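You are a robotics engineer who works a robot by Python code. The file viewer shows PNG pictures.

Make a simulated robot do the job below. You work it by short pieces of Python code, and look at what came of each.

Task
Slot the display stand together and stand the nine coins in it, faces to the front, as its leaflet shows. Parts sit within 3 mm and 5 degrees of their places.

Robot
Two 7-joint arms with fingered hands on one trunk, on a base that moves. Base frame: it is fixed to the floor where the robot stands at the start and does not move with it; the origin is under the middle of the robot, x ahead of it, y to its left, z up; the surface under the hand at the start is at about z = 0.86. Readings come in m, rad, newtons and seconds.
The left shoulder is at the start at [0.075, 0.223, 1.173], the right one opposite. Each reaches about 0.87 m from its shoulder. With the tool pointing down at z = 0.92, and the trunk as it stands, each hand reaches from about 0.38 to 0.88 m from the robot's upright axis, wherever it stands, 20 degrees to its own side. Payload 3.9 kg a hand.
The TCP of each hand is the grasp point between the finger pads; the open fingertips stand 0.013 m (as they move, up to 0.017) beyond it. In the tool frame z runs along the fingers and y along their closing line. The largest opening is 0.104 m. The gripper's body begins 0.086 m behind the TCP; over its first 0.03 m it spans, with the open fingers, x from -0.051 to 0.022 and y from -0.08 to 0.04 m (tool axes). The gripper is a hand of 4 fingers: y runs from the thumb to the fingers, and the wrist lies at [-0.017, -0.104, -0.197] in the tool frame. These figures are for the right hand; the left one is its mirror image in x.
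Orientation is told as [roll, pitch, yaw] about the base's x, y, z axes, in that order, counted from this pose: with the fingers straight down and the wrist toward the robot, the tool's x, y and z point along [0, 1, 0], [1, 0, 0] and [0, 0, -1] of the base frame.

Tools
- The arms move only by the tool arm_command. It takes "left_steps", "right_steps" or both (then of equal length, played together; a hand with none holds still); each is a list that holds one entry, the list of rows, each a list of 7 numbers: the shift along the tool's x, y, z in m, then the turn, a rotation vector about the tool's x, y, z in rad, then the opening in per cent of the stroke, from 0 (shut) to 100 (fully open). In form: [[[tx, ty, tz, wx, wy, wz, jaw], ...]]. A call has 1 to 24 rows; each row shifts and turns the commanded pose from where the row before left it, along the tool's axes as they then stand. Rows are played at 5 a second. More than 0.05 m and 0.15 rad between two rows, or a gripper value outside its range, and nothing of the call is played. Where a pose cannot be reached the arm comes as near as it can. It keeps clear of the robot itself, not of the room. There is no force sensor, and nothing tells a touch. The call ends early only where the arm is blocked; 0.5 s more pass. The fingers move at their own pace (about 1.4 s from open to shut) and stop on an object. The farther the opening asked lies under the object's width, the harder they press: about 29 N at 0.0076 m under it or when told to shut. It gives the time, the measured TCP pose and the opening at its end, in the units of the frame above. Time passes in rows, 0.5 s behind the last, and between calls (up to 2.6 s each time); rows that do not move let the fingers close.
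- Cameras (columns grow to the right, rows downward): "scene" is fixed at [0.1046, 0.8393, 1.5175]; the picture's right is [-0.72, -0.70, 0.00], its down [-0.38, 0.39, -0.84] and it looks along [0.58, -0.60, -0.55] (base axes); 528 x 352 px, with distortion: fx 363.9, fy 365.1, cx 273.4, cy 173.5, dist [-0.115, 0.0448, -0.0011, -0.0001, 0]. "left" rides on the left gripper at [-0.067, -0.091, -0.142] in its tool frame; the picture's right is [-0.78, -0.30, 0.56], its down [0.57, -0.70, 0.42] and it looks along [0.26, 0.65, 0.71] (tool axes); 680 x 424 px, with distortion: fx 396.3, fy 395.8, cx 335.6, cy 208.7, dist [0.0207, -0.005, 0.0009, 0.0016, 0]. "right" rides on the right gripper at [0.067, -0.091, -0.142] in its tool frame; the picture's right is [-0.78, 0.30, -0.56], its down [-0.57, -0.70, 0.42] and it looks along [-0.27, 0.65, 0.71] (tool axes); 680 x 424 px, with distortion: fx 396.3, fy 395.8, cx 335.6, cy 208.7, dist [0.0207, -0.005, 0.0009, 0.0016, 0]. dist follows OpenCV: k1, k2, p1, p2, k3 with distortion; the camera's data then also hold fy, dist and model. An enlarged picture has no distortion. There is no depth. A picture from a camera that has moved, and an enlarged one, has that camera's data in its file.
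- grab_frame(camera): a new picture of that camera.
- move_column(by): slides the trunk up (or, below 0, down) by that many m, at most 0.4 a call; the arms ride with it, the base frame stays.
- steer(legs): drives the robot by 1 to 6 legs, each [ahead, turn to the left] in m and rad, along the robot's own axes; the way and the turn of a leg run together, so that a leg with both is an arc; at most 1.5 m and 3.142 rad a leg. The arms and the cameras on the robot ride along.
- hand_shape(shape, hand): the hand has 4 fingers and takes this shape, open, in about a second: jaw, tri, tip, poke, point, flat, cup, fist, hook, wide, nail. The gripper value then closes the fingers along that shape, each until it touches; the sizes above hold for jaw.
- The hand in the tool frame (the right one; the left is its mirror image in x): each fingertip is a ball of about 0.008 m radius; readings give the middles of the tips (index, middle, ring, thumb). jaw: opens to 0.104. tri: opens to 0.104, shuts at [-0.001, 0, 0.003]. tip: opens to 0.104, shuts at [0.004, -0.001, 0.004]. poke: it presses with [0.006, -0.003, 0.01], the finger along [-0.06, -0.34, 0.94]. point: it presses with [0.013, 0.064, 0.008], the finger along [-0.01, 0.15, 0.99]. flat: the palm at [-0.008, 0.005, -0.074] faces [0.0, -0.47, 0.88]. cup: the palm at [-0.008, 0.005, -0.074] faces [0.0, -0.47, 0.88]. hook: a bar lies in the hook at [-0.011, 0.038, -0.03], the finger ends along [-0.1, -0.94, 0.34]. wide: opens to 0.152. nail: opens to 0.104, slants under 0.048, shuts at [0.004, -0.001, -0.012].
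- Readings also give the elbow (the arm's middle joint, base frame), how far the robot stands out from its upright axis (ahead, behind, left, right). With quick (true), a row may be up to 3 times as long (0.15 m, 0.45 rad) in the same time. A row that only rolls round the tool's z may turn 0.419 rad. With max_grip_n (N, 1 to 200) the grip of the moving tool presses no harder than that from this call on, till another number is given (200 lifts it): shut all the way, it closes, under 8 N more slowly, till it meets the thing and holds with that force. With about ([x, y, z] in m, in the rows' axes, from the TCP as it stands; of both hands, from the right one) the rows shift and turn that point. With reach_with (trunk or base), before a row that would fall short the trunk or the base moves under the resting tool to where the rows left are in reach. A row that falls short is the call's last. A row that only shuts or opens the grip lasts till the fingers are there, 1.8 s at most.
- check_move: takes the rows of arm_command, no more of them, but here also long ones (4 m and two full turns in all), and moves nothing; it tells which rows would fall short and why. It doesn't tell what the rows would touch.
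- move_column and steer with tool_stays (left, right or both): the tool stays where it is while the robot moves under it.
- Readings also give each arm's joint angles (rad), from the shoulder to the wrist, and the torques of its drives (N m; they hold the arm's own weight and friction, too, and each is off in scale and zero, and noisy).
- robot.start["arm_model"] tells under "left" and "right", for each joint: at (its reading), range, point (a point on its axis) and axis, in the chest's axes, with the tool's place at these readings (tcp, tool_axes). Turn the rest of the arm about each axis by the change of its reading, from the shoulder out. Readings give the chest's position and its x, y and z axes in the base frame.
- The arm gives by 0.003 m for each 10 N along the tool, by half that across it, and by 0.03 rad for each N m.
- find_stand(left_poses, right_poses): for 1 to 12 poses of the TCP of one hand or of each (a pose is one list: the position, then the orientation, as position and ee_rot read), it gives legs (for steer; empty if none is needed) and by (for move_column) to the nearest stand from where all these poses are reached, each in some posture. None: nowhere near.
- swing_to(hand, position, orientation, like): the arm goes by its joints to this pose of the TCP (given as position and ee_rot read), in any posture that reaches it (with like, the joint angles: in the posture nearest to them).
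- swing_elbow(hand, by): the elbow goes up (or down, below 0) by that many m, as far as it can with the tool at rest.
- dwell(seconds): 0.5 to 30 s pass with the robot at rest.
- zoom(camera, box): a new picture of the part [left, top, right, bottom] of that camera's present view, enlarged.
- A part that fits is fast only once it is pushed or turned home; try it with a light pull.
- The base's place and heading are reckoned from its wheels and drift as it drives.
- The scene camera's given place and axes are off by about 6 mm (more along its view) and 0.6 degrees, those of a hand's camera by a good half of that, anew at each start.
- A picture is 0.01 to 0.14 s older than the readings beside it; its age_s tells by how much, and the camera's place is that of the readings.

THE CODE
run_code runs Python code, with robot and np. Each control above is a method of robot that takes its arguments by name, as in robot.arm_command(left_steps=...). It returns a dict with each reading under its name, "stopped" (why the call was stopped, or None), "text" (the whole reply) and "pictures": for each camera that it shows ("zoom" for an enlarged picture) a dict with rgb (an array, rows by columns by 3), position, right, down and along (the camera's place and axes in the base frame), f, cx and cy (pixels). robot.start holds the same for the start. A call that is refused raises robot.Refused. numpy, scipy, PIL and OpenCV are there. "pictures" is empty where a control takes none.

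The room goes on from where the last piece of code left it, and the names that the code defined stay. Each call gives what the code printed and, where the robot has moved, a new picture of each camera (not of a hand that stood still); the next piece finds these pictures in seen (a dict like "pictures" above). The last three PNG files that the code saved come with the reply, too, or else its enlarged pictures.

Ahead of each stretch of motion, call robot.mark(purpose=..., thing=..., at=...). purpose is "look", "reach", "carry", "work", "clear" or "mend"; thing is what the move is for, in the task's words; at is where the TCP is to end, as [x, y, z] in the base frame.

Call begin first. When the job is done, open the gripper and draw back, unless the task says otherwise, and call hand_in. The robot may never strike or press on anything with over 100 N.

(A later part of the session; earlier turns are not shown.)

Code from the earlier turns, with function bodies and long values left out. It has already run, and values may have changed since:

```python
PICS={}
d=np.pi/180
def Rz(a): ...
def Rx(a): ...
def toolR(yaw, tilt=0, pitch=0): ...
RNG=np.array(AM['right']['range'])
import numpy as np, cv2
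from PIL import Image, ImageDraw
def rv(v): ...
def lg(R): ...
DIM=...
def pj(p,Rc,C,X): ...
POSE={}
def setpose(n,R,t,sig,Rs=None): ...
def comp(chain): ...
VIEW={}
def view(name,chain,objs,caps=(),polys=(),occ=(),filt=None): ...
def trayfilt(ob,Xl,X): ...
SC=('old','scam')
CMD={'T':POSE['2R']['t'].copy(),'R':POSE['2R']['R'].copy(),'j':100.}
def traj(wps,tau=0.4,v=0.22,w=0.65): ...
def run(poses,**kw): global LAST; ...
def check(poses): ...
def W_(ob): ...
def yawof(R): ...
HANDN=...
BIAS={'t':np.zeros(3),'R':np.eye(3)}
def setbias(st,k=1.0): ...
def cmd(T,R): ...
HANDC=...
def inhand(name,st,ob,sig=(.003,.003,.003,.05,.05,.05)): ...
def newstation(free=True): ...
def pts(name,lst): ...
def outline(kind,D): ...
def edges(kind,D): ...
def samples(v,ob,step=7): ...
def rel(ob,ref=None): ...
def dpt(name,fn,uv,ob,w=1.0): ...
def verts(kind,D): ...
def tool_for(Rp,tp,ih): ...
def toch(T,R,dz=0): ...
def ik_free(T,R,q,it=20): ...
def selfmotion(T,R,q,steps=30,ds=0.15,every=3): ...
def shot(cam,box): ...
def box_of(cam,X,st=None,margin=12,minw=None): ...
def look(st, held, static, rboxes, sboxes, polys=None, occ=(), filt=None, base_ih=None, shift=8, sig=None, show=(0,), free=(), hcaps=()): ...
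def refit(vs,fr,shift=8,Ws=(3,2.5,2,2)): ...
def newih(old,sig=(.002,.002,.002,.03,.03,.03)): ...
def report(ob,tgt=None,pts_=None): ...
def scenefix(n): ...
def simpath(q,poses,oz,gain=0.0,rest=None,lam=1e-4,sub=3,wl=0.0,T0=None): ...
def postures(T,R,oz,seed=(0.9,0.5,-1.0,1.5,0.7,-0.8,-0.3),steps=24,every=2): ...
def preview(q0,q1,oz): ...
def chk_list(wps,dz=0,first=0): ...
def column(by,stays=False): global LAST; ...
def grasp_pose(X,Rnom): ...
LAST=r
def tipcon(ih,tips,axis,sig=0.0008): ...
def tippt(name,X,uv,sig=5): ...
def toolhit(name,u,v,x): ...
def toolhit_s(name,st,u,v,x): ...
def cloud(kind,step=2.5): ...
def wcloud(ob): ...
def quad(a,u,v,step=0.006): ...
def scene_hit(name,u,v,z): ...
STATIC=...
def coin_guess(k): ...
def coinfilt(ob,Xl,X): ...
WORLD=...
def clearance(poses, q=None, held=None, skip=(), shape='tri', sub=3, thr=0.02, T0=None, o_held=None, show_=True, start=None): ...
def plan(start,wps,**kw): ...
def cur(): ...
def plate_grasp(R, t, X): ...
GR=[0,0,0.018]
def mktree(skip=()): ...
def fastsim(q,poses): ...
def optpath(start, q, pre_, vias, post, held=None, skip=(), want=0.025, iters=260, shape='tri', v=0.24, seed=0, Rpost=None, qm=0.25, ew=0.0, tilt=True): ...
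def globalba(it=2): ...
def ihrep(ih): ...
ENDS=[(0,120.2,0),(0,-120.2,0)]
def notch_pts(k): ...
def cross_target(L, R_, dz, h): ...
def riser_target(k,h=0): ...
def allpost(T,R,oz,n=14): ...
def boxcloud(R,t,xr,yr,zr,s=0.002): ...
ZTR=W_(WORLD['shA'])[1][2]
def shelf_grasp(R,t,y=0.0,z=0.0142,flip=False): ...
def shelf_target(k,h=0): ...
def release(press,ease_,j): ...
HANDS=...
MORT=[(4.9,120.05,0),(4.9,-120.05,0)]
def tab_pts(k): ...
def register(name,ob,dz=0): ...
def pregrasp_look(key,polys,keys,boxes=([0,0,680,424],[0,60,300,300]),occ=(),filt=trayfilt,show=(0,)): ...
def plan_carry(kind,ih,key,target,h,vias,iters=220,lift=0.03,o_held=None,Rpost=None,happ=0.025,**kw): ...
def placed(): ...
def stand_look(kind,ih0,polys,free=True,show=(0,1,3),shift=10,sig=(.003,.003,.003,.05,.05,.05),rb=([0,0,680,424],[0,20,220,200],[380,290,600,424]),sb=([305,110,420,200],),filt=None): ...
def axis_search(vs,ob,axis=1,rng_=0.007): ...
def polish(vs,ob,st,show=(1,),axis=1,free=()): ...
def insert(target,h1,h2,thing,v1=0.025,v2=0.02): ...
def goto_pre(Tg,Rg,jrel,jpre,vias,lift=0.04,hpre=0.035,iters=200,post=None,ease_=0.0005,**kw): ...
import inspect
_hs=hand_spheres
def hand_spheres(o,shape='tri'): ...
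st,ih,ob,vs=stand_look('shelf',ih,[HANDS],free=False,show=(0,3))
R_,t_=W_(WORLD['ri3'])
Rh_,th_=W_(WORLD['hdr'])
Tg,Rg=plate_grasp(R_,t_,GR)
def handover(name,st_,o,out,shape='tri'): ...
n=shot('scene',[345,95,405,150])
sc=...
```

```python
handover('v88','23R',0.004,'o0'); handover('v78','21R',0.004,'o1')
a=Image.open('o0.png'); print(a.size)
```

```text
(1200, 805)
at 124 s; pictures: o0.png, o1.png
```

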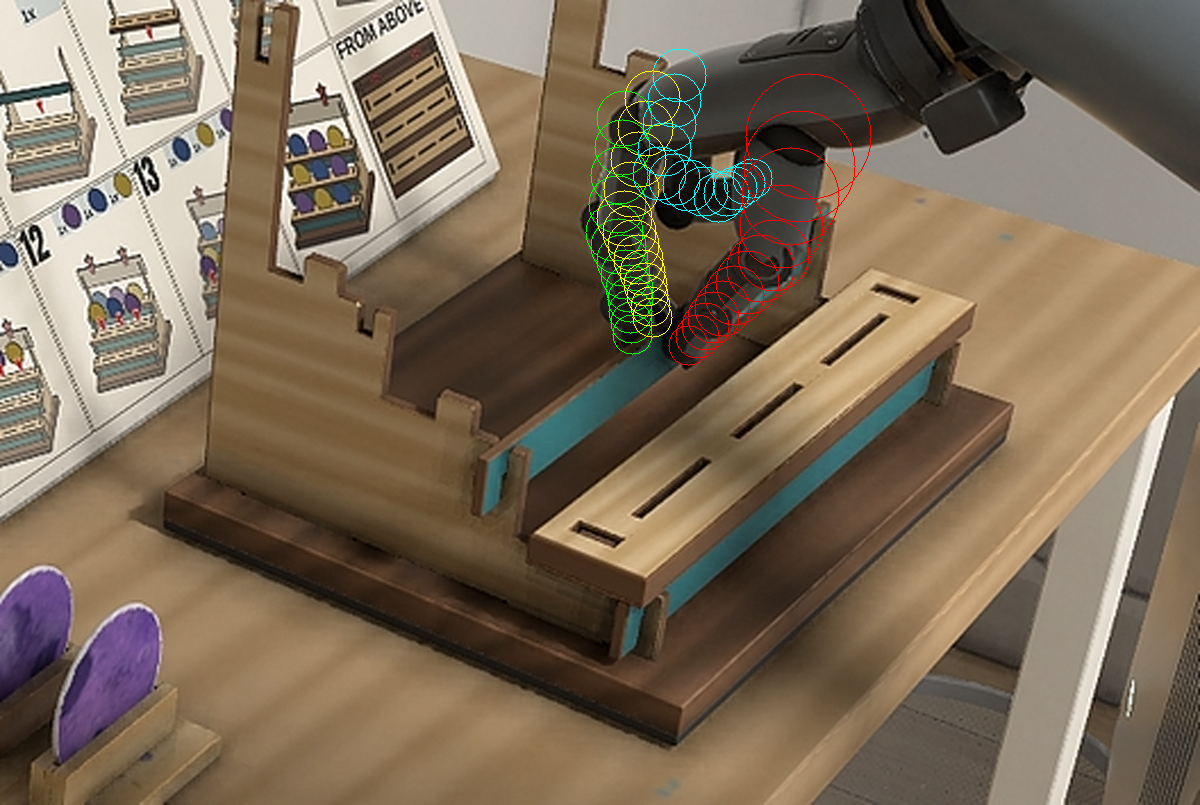

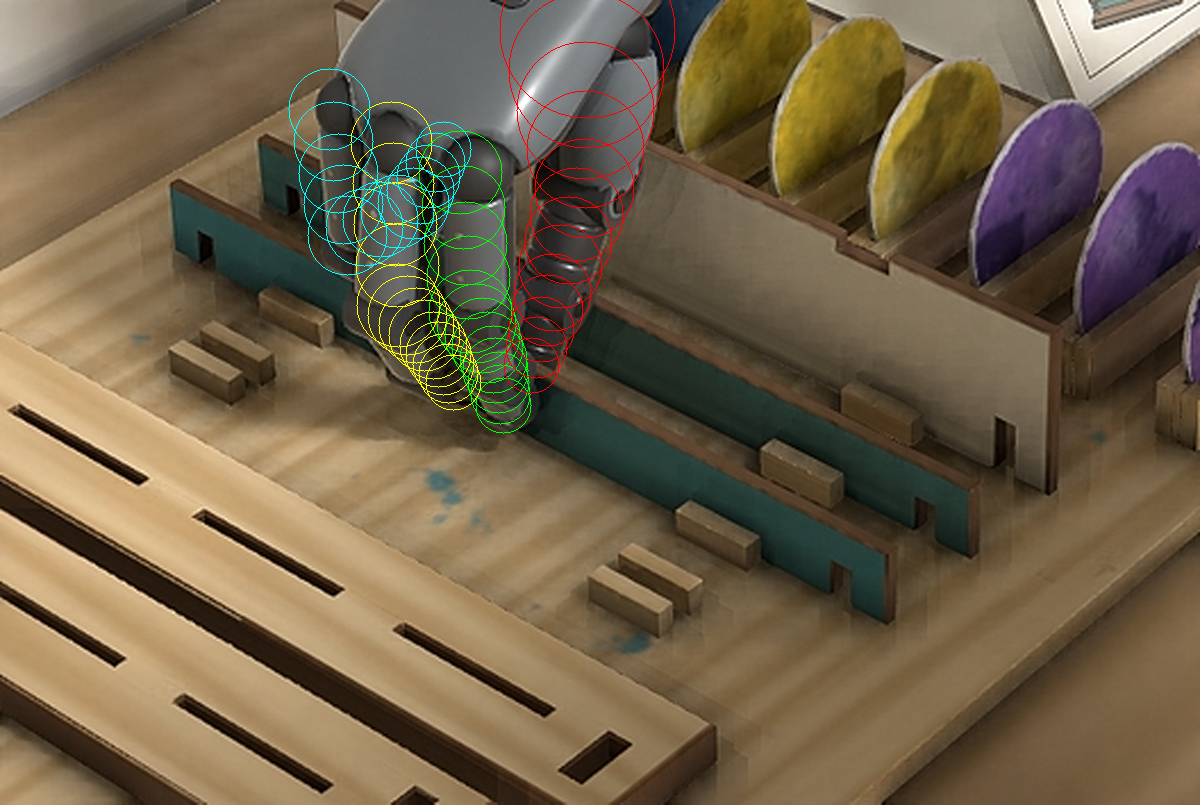

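```python
def lean_grasp(R,t,z,ph,dx=0.0,y=0.0):
    return t+R@np.array([dx,y,z]),toolR(yawof(R),0,ph)@rv([0,0,-2.9*d])
Tg,Rg=lean_grasp(R_,t_,0.0195,16,0.0012)
p1,c=goto_pre(Tg,Rg,54,12,[[0.61,-0.03,1.05,15,18],[0.616,0.073,1.03,38,16],[0.73,0.26,0.985,82,6]],ease_=0.002)
```

```text
cost 3.61 t 10.6 [[0.611, 0.015, 1.033, 30.439, 12.921], [0.626, 0.059, 1.022, 30.305, 20.784], [0.737, 0.232, 0.959, 75.541, 5.382]]
 rows 21 close: {'thumb-Psh2': (np.float64(3.2), 0), 'index-Psh2': (np.float64(9.2), 0), 'middle-Psh2': (np.float64(9.7), 0), 'thumb-hdr': (np.float64(11.2), 20), 'index-ri3': (np.float64(18.7), 20), 'middle-ri3': (np.float64(18.8), 20)}
 margins [0.58 1.05 1.73 0.32 1.44 0.43 2.05] end q [ 0.6   0.77 -0.41  1.44  1.23 -1.55 -0.96] elbow [0.49 0.06 1.12]
 rows 5 close: {'thumb-hdr': (np.float64(2.6), 4), 'thumb-ri3': (np.float64(3.0), 4), 'index-ri3': (np.float64(3.1), 4), 'middle-tray': (np.float64(3.9), 4), 'middle-ri3': (np.float64(4.0), 4)}
 margins [1.74 1.14 2.13 1.08 1.63 0.47 2.  ] end q [ 0.59  0.74 -0.44  1.37  1.21 -1.48 -1.  ] elbow [0.49 0.06 1.11]
every row is in reach
at 124 s; pictures: scene
```

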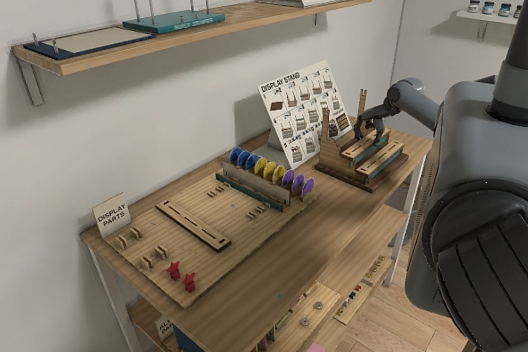

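```python
robot.mark(purpose='clear',thing='second shelf',at=list(map(float,CMD['T']+[0,0,0.04])))
r=release(0,0.002,54)
robot.mark(purpose='reach',thing='third riser',at=list(map(float,Tg)))
r=run(p1)
st,vs=pregrasp_look('ri3',[HANDN],['ri3','hdr','shB'])
n=shot('scene',[205,140,295,215]); view(n,SC,[]); handover(n,st,0.0125,'o1')
```

```text
t 125.9 rows 2 pos [ 0.6237 -0.149   0.9577] err mm [-1.3  0.4  1.2] deg [ 0.04  0.07 -0.3 ] w 0.0567 q [-0.56  0.64  0.77  1.98  1.   -1.22 -0.17] tq [ 0.32 11.04  7.09  4.58 -0.73  0.63  0.08] chest z 1.2719
t 130.4 rows 21 pos [0.7758 0.2668 0.9242] err mm [ 0.3  1.  -0.4] deg [-0.34 -0.08  0.09] w 0.0123 q [ 0.61  0.77 -0.42  1.44  1.23 -1.54 -0.95] tq [15.04  8.11  7.15  4.08 -0.56  0.37  0.08] chest z 1.2719
{'v108': (216, 0.39), 'v109': (211, 0.75)}
tcp in part frame [ 1.5  0.9 53.7] bias [-0.9  0.  -0.8] [-0.32 -0.08 -0.01]
at 130 s; pictures: scene, right, o0.png, o1.png
```

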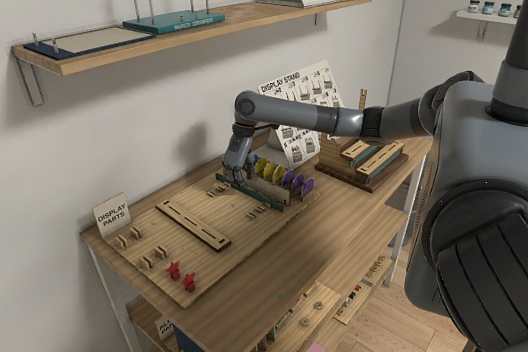

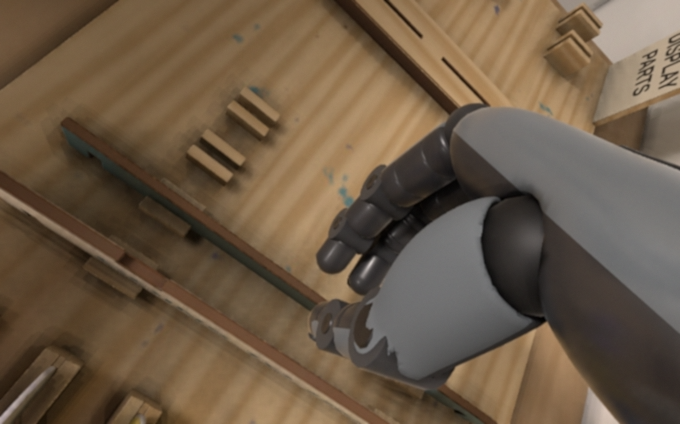

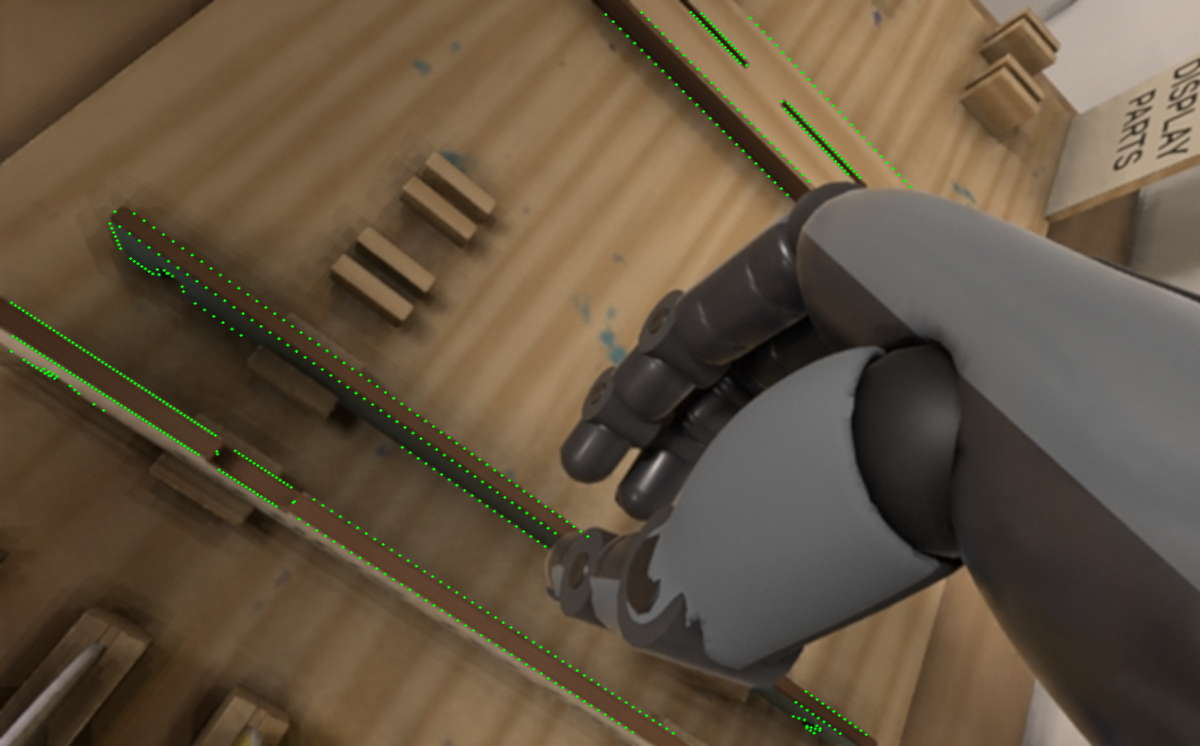

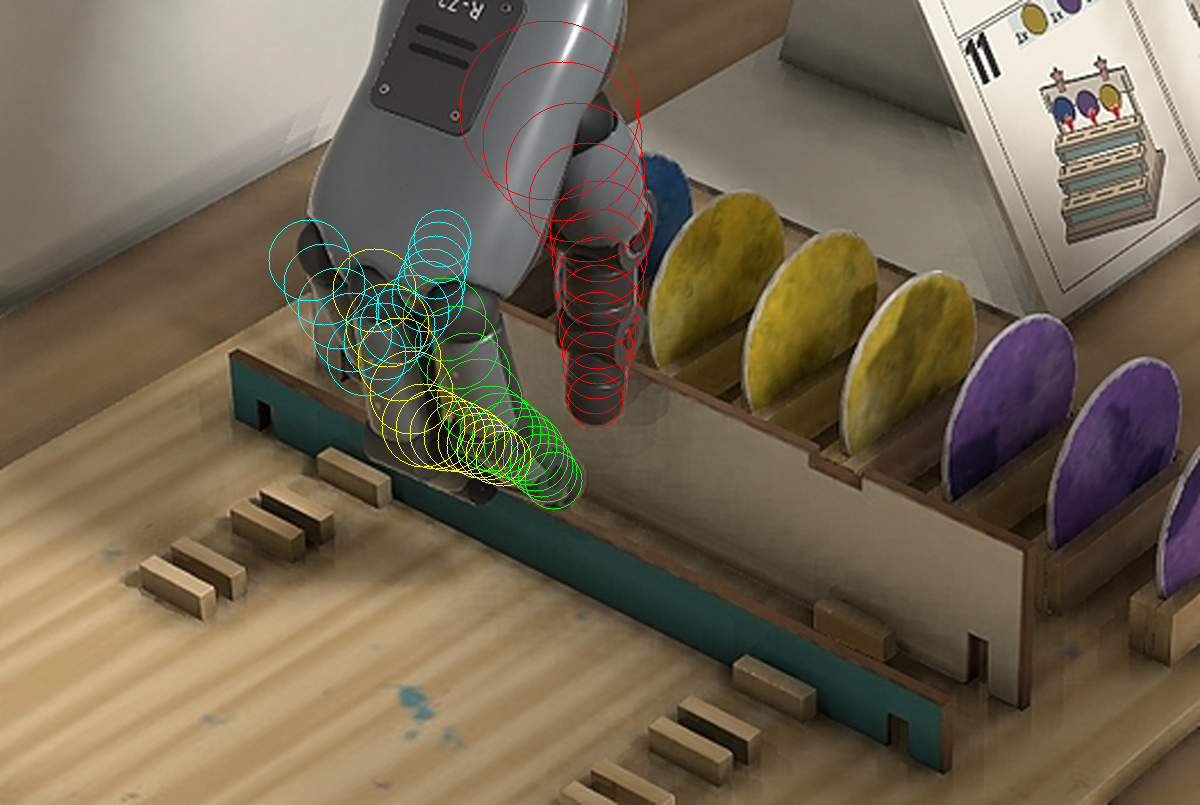

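```python
setbias(st,0.8)
Tg,Rg=cmd(*lean_grasp(R_,t_,0.0192,16,0.0012))
poses=traj([(Tg,Rg,12,0.05)]);poses.append((Tg,Rg,0.0)); r=run(poses); print(r['right_fingertips'])
st=newstation(); inhand('ihr3',st,WORLD['ri3'],sig=(.003,.003,.003,.1,.05,.05)); ob=('riser',(st,'ihr3'))
vs=look(st,ob,[WORLD['hdr'],WORLD['shB']],[[0,0,680,424],[0,20,300,300]],[[205,140,295,215]],polys=[HANDC],show=(0,2),filt=trayfilt)
ihrep('ihr3'); Rr,tr=W_(ob); print(np.degrees(lg(R_.T@Rr)),R_.T@(tr-t_)*1000)
```

```text
t 133.3 rows 7 pos [0.7758 0.267  0.8891] err mm [-0.5  1.2 -0.8] deg [-0.14  0.31  0.09] w 0.0018 q [ 0.6   0.74 -0.45  1.37  1.22 -1.48 -1.  ] tq [15.48  9.32  7.34  3.73 -0.88  0.02 -0.04] chest z 1.2721
[[0.0075, 0.0082, 0.0035], [-0.0111, 0.0076, 0.0038], [-0.0307, -0.007, -0.0587], [-0.0013, -0.0077, 0.0019]]
{'v111': (220, 0.41), 'v112': (199, 0.38), 'v113': (129, 0.28)}
tcp in part [ 0.39  0.68 18.65] part in tool [-9.44 -0.96  2.95]
[-0.3356  6.7769  0.0011] [-0.2685 -0.2574  1.0879]
at 133 s; pictures: scene, right, o0.png, o1.png
```

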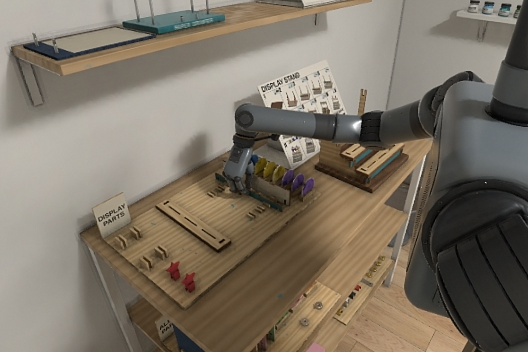

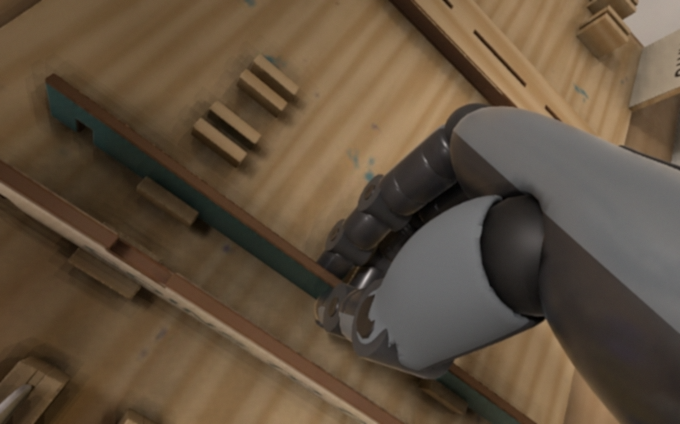

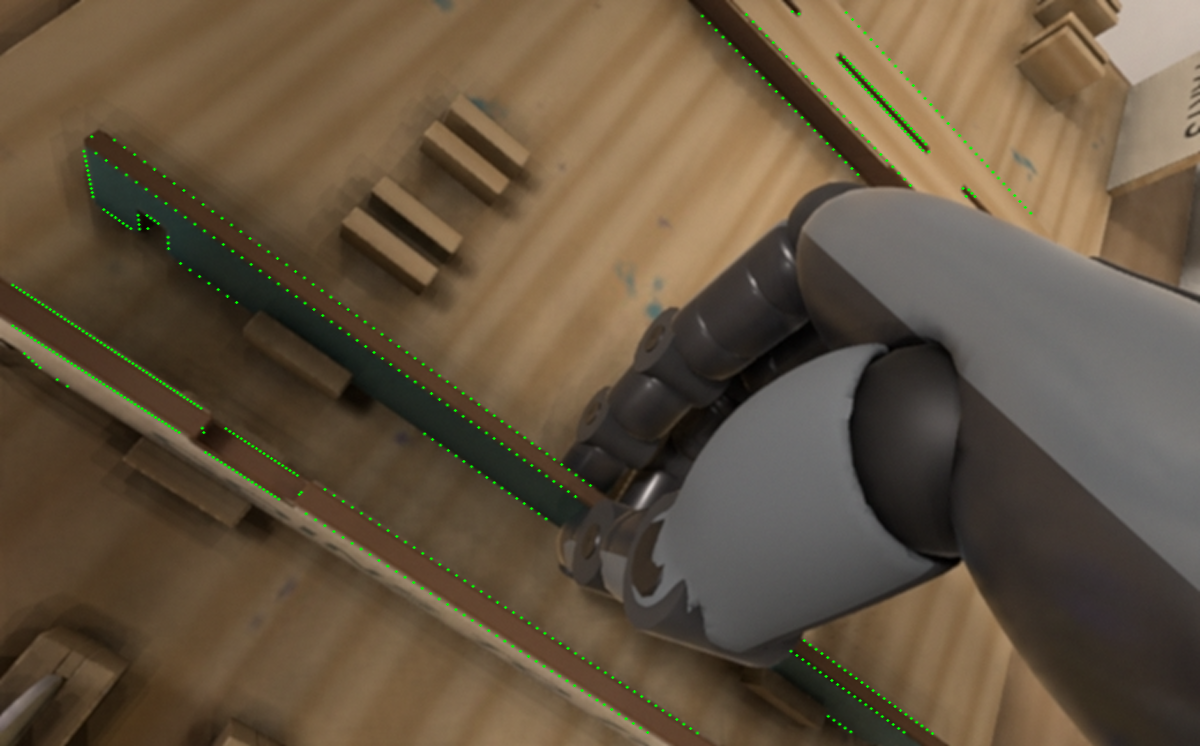

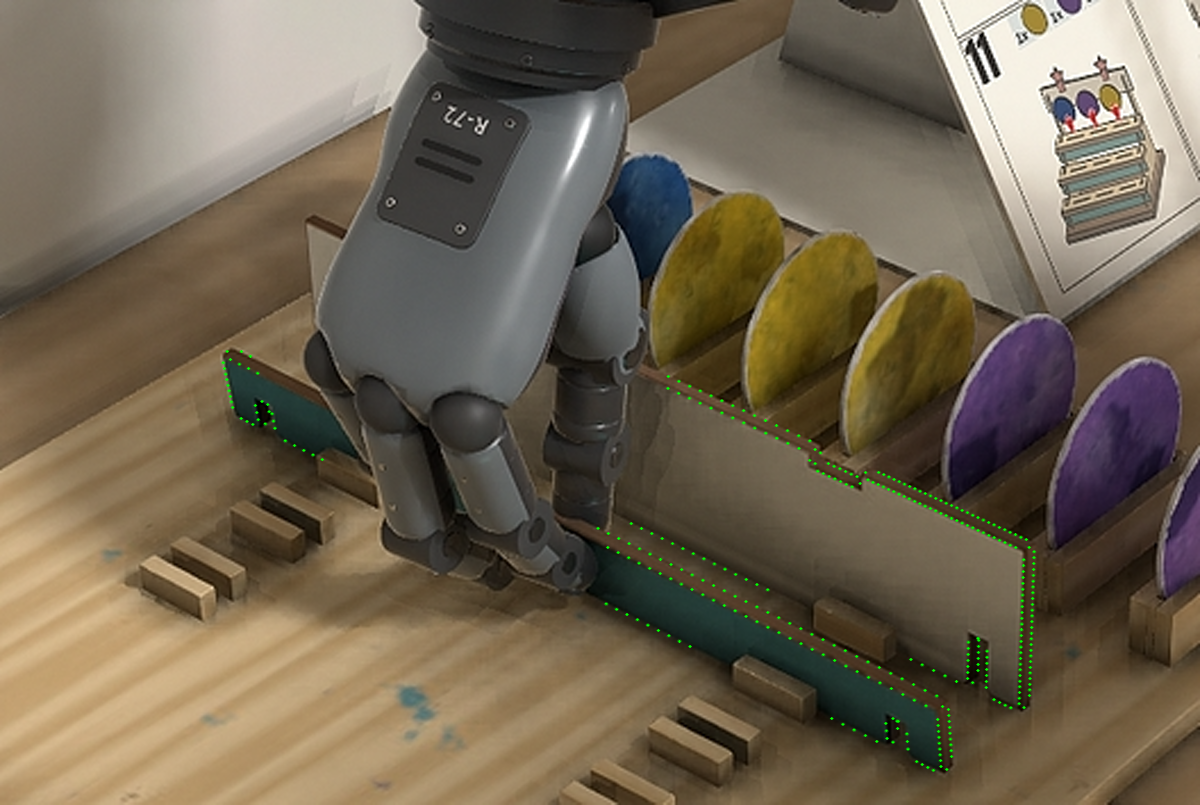

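```python
BIAS['t']*=0;BIAS['R']=np.eye(3)
Ri,ti=POSE['ihr3']['R'],POSE['ihr3']['t']
Rq=rv([10*d,0,0]); c0=np.array([0,0,0.003]); setpose('ihr3b',Rq@Ri,c0+Rq@(ti-c0),[.003]*3+[.12,.05,.05]); ihrep('ihr3b')
Th,Rh=tool_for(*riser_target(2,0.033),'ihr3b'); Th=Th+[0,0,0.0015]; H=('riser',POSE['ihr3b']['R'],POSE['ihr3b']['t'])
T0,R0c,_=cur()
pre=[(T0+R_@[0.0003,0,0.009],R0c@Rx(-5*d),0,0.04),(T0+R_@[0.002,0,0.04],R0c@Rx(-10*d),0,0.1)]
w=optpath(cur(),LAST['right_joint angles'],pre,[[0.743,0.27,0.99,78,6],[0.632,0.112,1.105,25,30],[0.64,-0.038,1.085,4,24]],[(Th+[0,0,0.025],Rh,0),(Th,Rh,0,0.1)],held=H,skip=('ri3',),iters=260)
p3=traj(w,v=0.24); clearance(p3,held=H,skip=('ri3',),thr=0.022); print(check(p3),Th)
```

```text
tcp in part [-0.14  0.65 18.69] part in tool [ 0.56 -1.21  2.86]
cost 4.07 t 22.2 [[0.745, 0.26, 0.981, 83.349, 0.77], [0.654, 0.117, 1.093, 18.062, 32.635], [0.642, 0.003, 1.088, 1.426, 23.587]]
 rows 24 close: {'HELD-cleats': (np.float64(0.2), 1), 'HELD-tray': (np.float64(1.1), 0), 'middle-tray': (np.float64(6.7), 0), 'index-tray': (np.float64(7.2), 0), 'thumb-hdr': (np.float64(7.7), 0), 'HELD-sR': (np.float64(10.7), 23), 'HELD-sL': (np.float64(10.8), 23), 'thumb-tray': (np.float64(12.1), 0), 'HELD-hdr': (np.float64(18.9), 4)}
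 margins [0.65 1.14 1.7  0.26 1.41 0.51 1.96] end q [-0.5   0.81  0.79  1.91  1.09 -1.26 -0.1 ] elbow [ 0.23 -0.09  1.11]
every row is in reach [ 0.6663 -0.1439  1.0074]
at 133 s; pictures: scene
```

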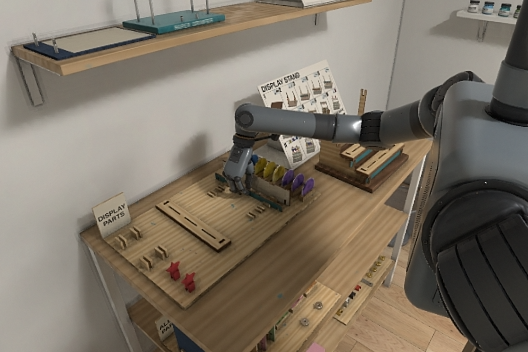

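```python
robot.mark(purpose='carry',thing='third riser',at=list(map(float,Th)))
del WORLD['ri3']
r=run(p3); print(r['right_fingertips'])
st,ih,ob,vs=stand_look('riser','ihr3b',[HANDC],sig=(.003,.003,.003,.15,.05,.05),shift=12,show=(0,3))
polish(vs,ob,st,show=(0,1,3))
report(ob,pts_=ENDS); print(np.array(notch_pts(2))*1000)
```

```text
t 138.6 rows 24 pos [ 0.6662 -0.1437  1.008 ] err mm [-0.1  0.2  0.6] deg [-0.12  0.06 -0.25] w 0.0014 q [-0.49  0.8   0.78  1.92  1.08 -1.27 -0.1 ] tq [ 1.18 11.57  7.52  3.66 -0.8   0.92  0.  ] chest z 1.2721
[[0.007, 0.0072, 0.0033], [-0.0111, 0.0076, 0.0038], [-0.0296, -0.0049, -0.0644], [0.0005, -0.0081, 0.0011]]
{'v115': (313, 0.51), 'v116': (219, 0.44), 'v117': (166, 0.29), 'v118': (515, 0.38)}
tcp in part [ 0.01  0.79 18.68] part in tool [ 4.33 -0.47  2.96]
bias [-1.2  0.7  0.3] [-0.17  0.09  0.  ]
axis shift mm 0.2
{'v115': (313, 0.51), 'v116': (219, 0.45), 'v117': (166, 0.29), 'v118': (515, 0.38)}
tcp in part [ 0.04  0.79 18.64] part in tool [ 4.32 -0.48  2.97]
in base [ 37.93   0.8  108.7 ] [ 0.47  3.87 -0.08]
[[  38.16  121.    109.69]
 [  37.69 -119.39  107.72]]
[[  40.5294  119.9181   85.4218]
 [  40.4335 -119.8771   85.8674]]
at 139 s; pictures: scene, right, o0.png, o1.png, o2.png
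```

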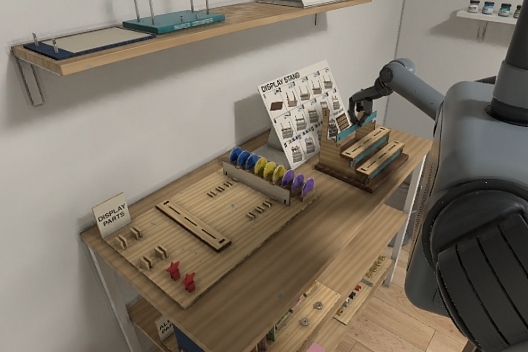

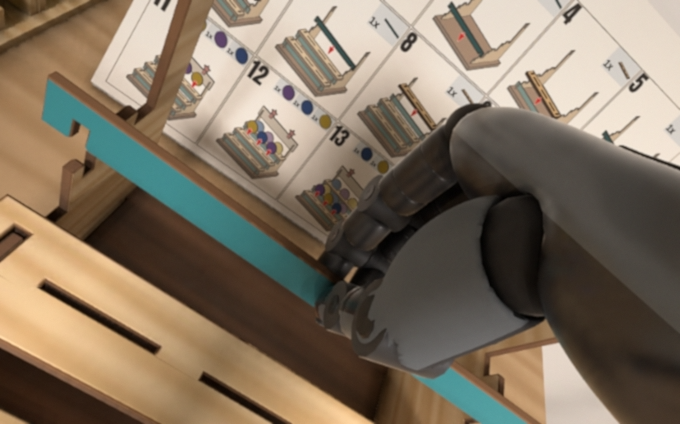

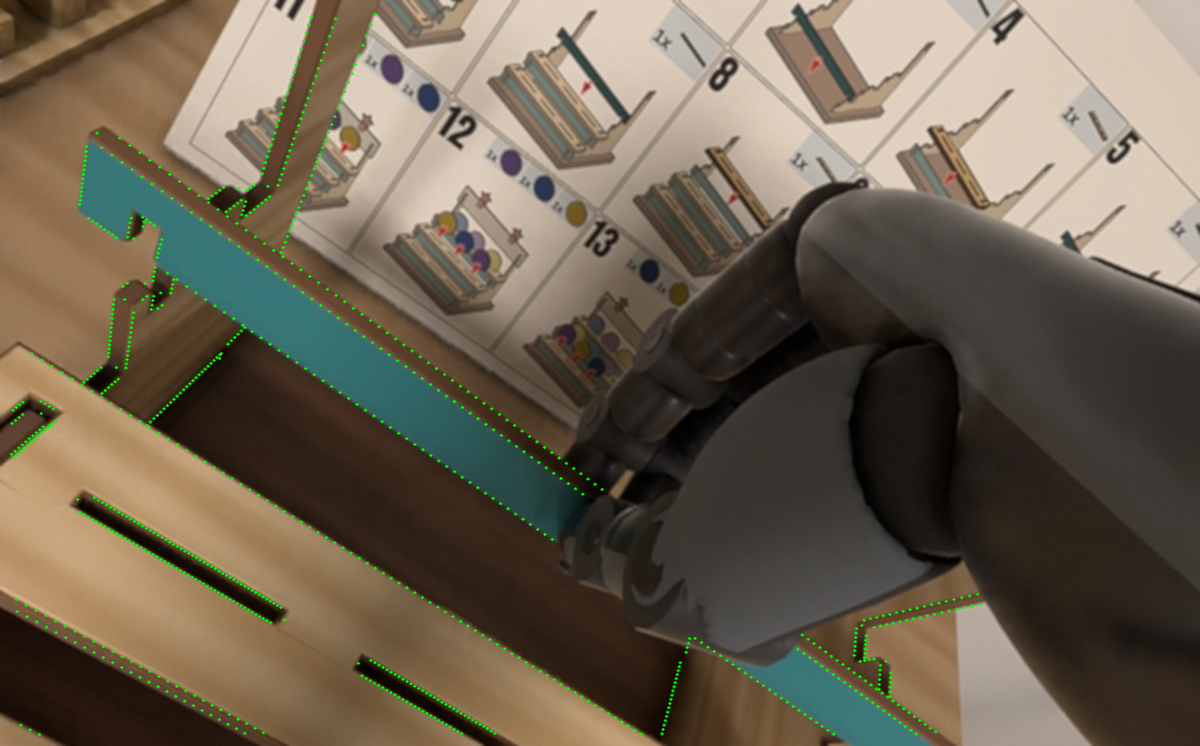

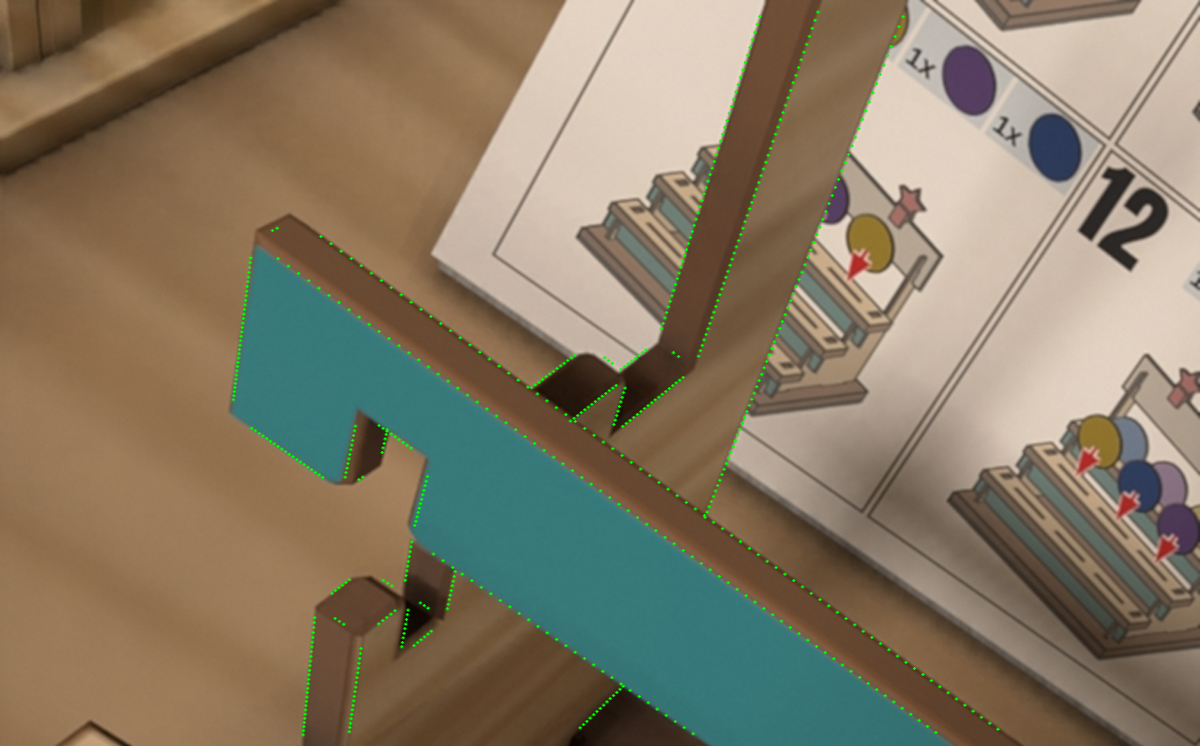

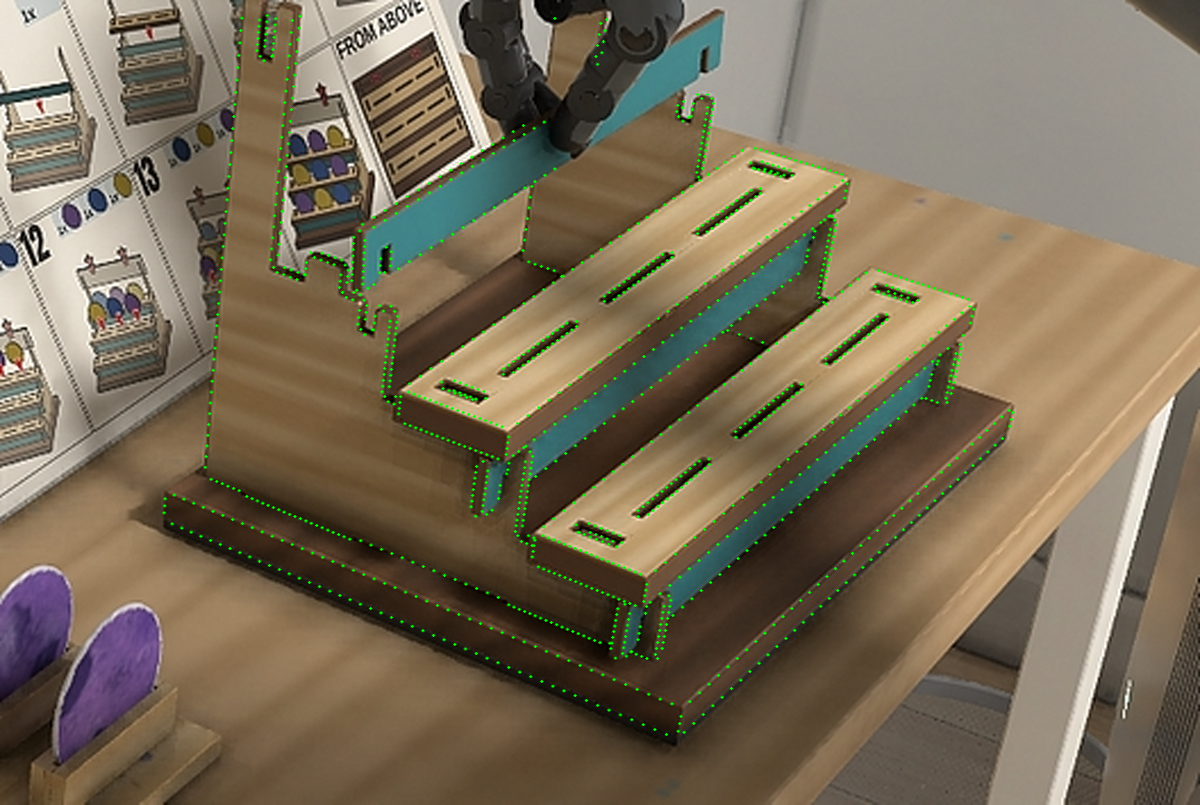

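```python
r=insert(lambda h:riser_target(2,h),0.021,-0.001,'third riser')
st,ih,ob,vs=stand_look('riser',ih,[HANDC],free=False,show=())
polish(vs,ob,st,show=(1,3))
report(ob,pts_=ENDS); print(np.array(notch_pts(2))*1000, DIM['riser'])
```

```text
t 140.8 rows 10 pos [ 0.6658 -0.1443  0.9741] err mm [-1.9  0.1  2.5] deg [-0.08  0.07 -0.17] w 0.0014 q [-0.5   0.71  0.74  1.91  1.03 -1.15 -0.17] tq [ 1.24 10.24  5.12  3.12 -0.66  0.57  0.03] chest z 1.272
{'v120': (330, 0.41), 'v121': (259, 0.36), 'v122': (186, 0.44), 'v123': (479, 0.41)}
tcp in part [-0.38  0.38 19.25] part in tool [ 4.21 -0.89  2.93]
bias [-1.5  0.3  2.3] [ 0.05 -0.   -0.05]
axis shift mm 0.2
{'v120': (330, 0.41), 'v121': (258, 0.37), 'v122': (186, 0.42), 'v123': (479, 0.41)}
tcp in part [-0.41  0.36 19.3 ] part in tool [ 4.22 -0.89  2.92]
in base [40.65 -0.01 74.04] [-0.19 -0.21 -0.04]
[[  40.74  120.19   73.64]
 [  40.55 -120.21   74.44]]
[[  40.5294  119.9181   85.4218]
 [  40.4335 -119.8771   85.8674]] {'t': np.float64(4.599095420958819), 'L': np.float64(269.7340911479863), 'H': np.float64(22.890691294741593), 'S': np.float64(240.38300986132435), 'nw': np.float64(7.119436413350306), 'nd': np.float64(11.869690487839401)}
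at 141 s; pictures: scene, right, o0.png, o1.png
```

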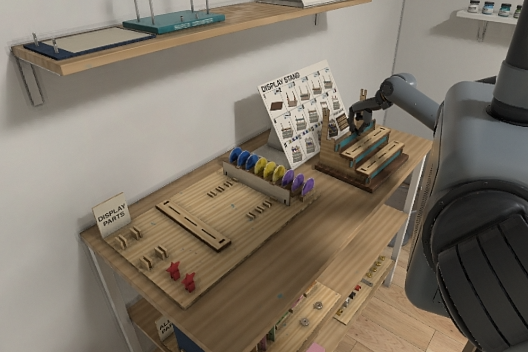

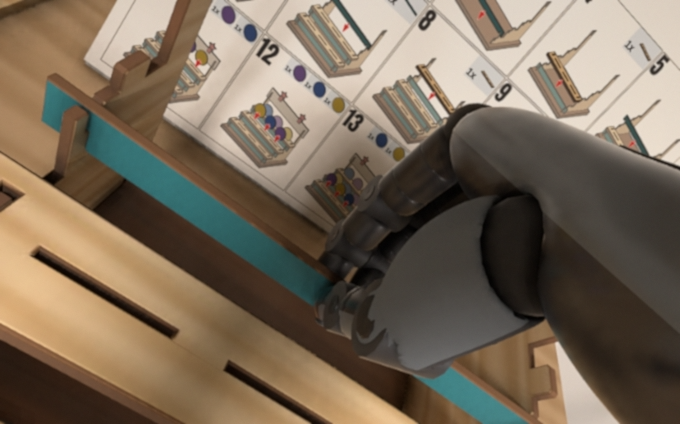

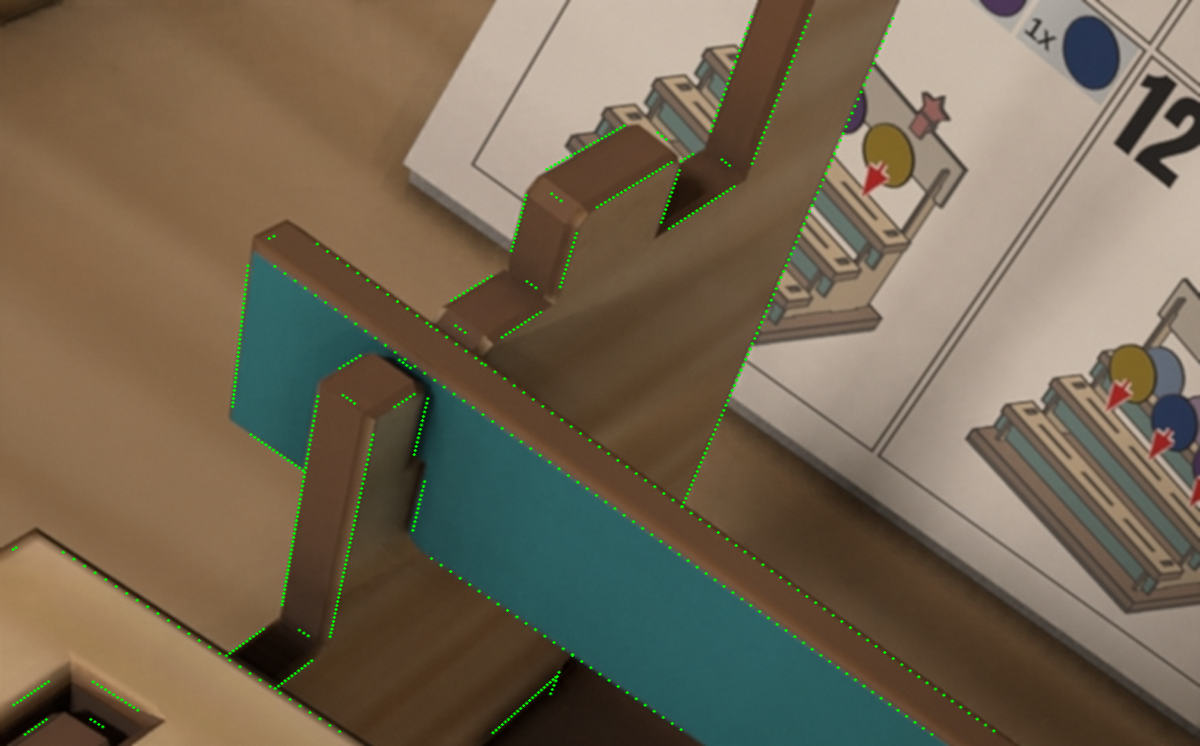

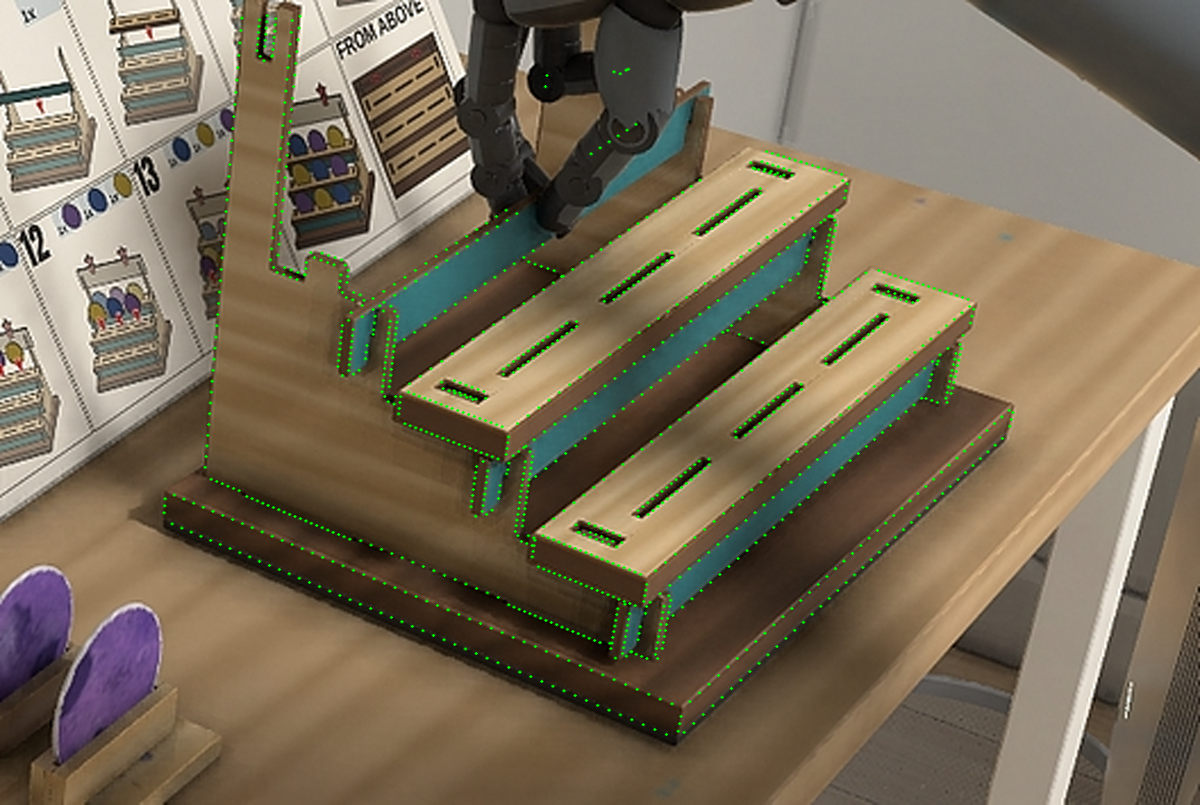

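```python
register('ri3',ob); BIAS['t']*=0;BIAS['R']=np.eye(3)
def topview(extra=(),name='o0',xr=(0.5,1.0),yr=(0.05,0.75),s=1500):
    im=np.full((int((xr[1]-xr[0])*s),int((yr[1]-yr[0])*s),3),255,np.uint8)
    def put(X,c):
        u=((yr[1]-X[:,1])*s).astype(int); v=((xr[1]-X[:,0])*s).astype(int); ok=(u>=0)&(v>=0)&(u<im.shape[1])&(v<im.shape[0]); im[v[ok],u[ok]]=c
    for k,v in STATIC.items():
        if k not in('wallshelf','table'): put(v,(170,170,170) if k=='tray' else (0,0,0))
    for k,o in WORLD.items(): put(wcloud(o),(0,0,255))
    for X,c in extra: put(X,c)
    for x in np.arange(0.5,1.0,0.1): cv2.putText(im,f'{x:.1f}',(2,int((xr[1]-x)*s)),0,0.5,(0,128,0))
    for y in np.arange(-0.3,0.8,0.1): cv2.putText(im,f'{y:.1f}',(int((yr[1]-y)*s),15),0,0.5,(0,128,0))
    Image.fromarray(im).save(name+'.png')
RB,tB=W_(WORLD['shB']); print(tB,yawof(RB))
topview([(cloud('shelf')@Rz(-42*d).T+[0.70,0.455,ZTR],(255,0,0))])
print(RNG)
```

```text
[0.7799 0.4679 0.8699] -86.65926015437819
[[-1.1519  2.9671]
 [-0.4014  2.5656]
 [-2.5656  2.5656]
 [ 0.0349  2.5133]
 [-2.8623  2.8623]
 [-2.0071  2.0071]
 [-3.002   3.002 ]]
at 141 s; pictures: o0.png
```

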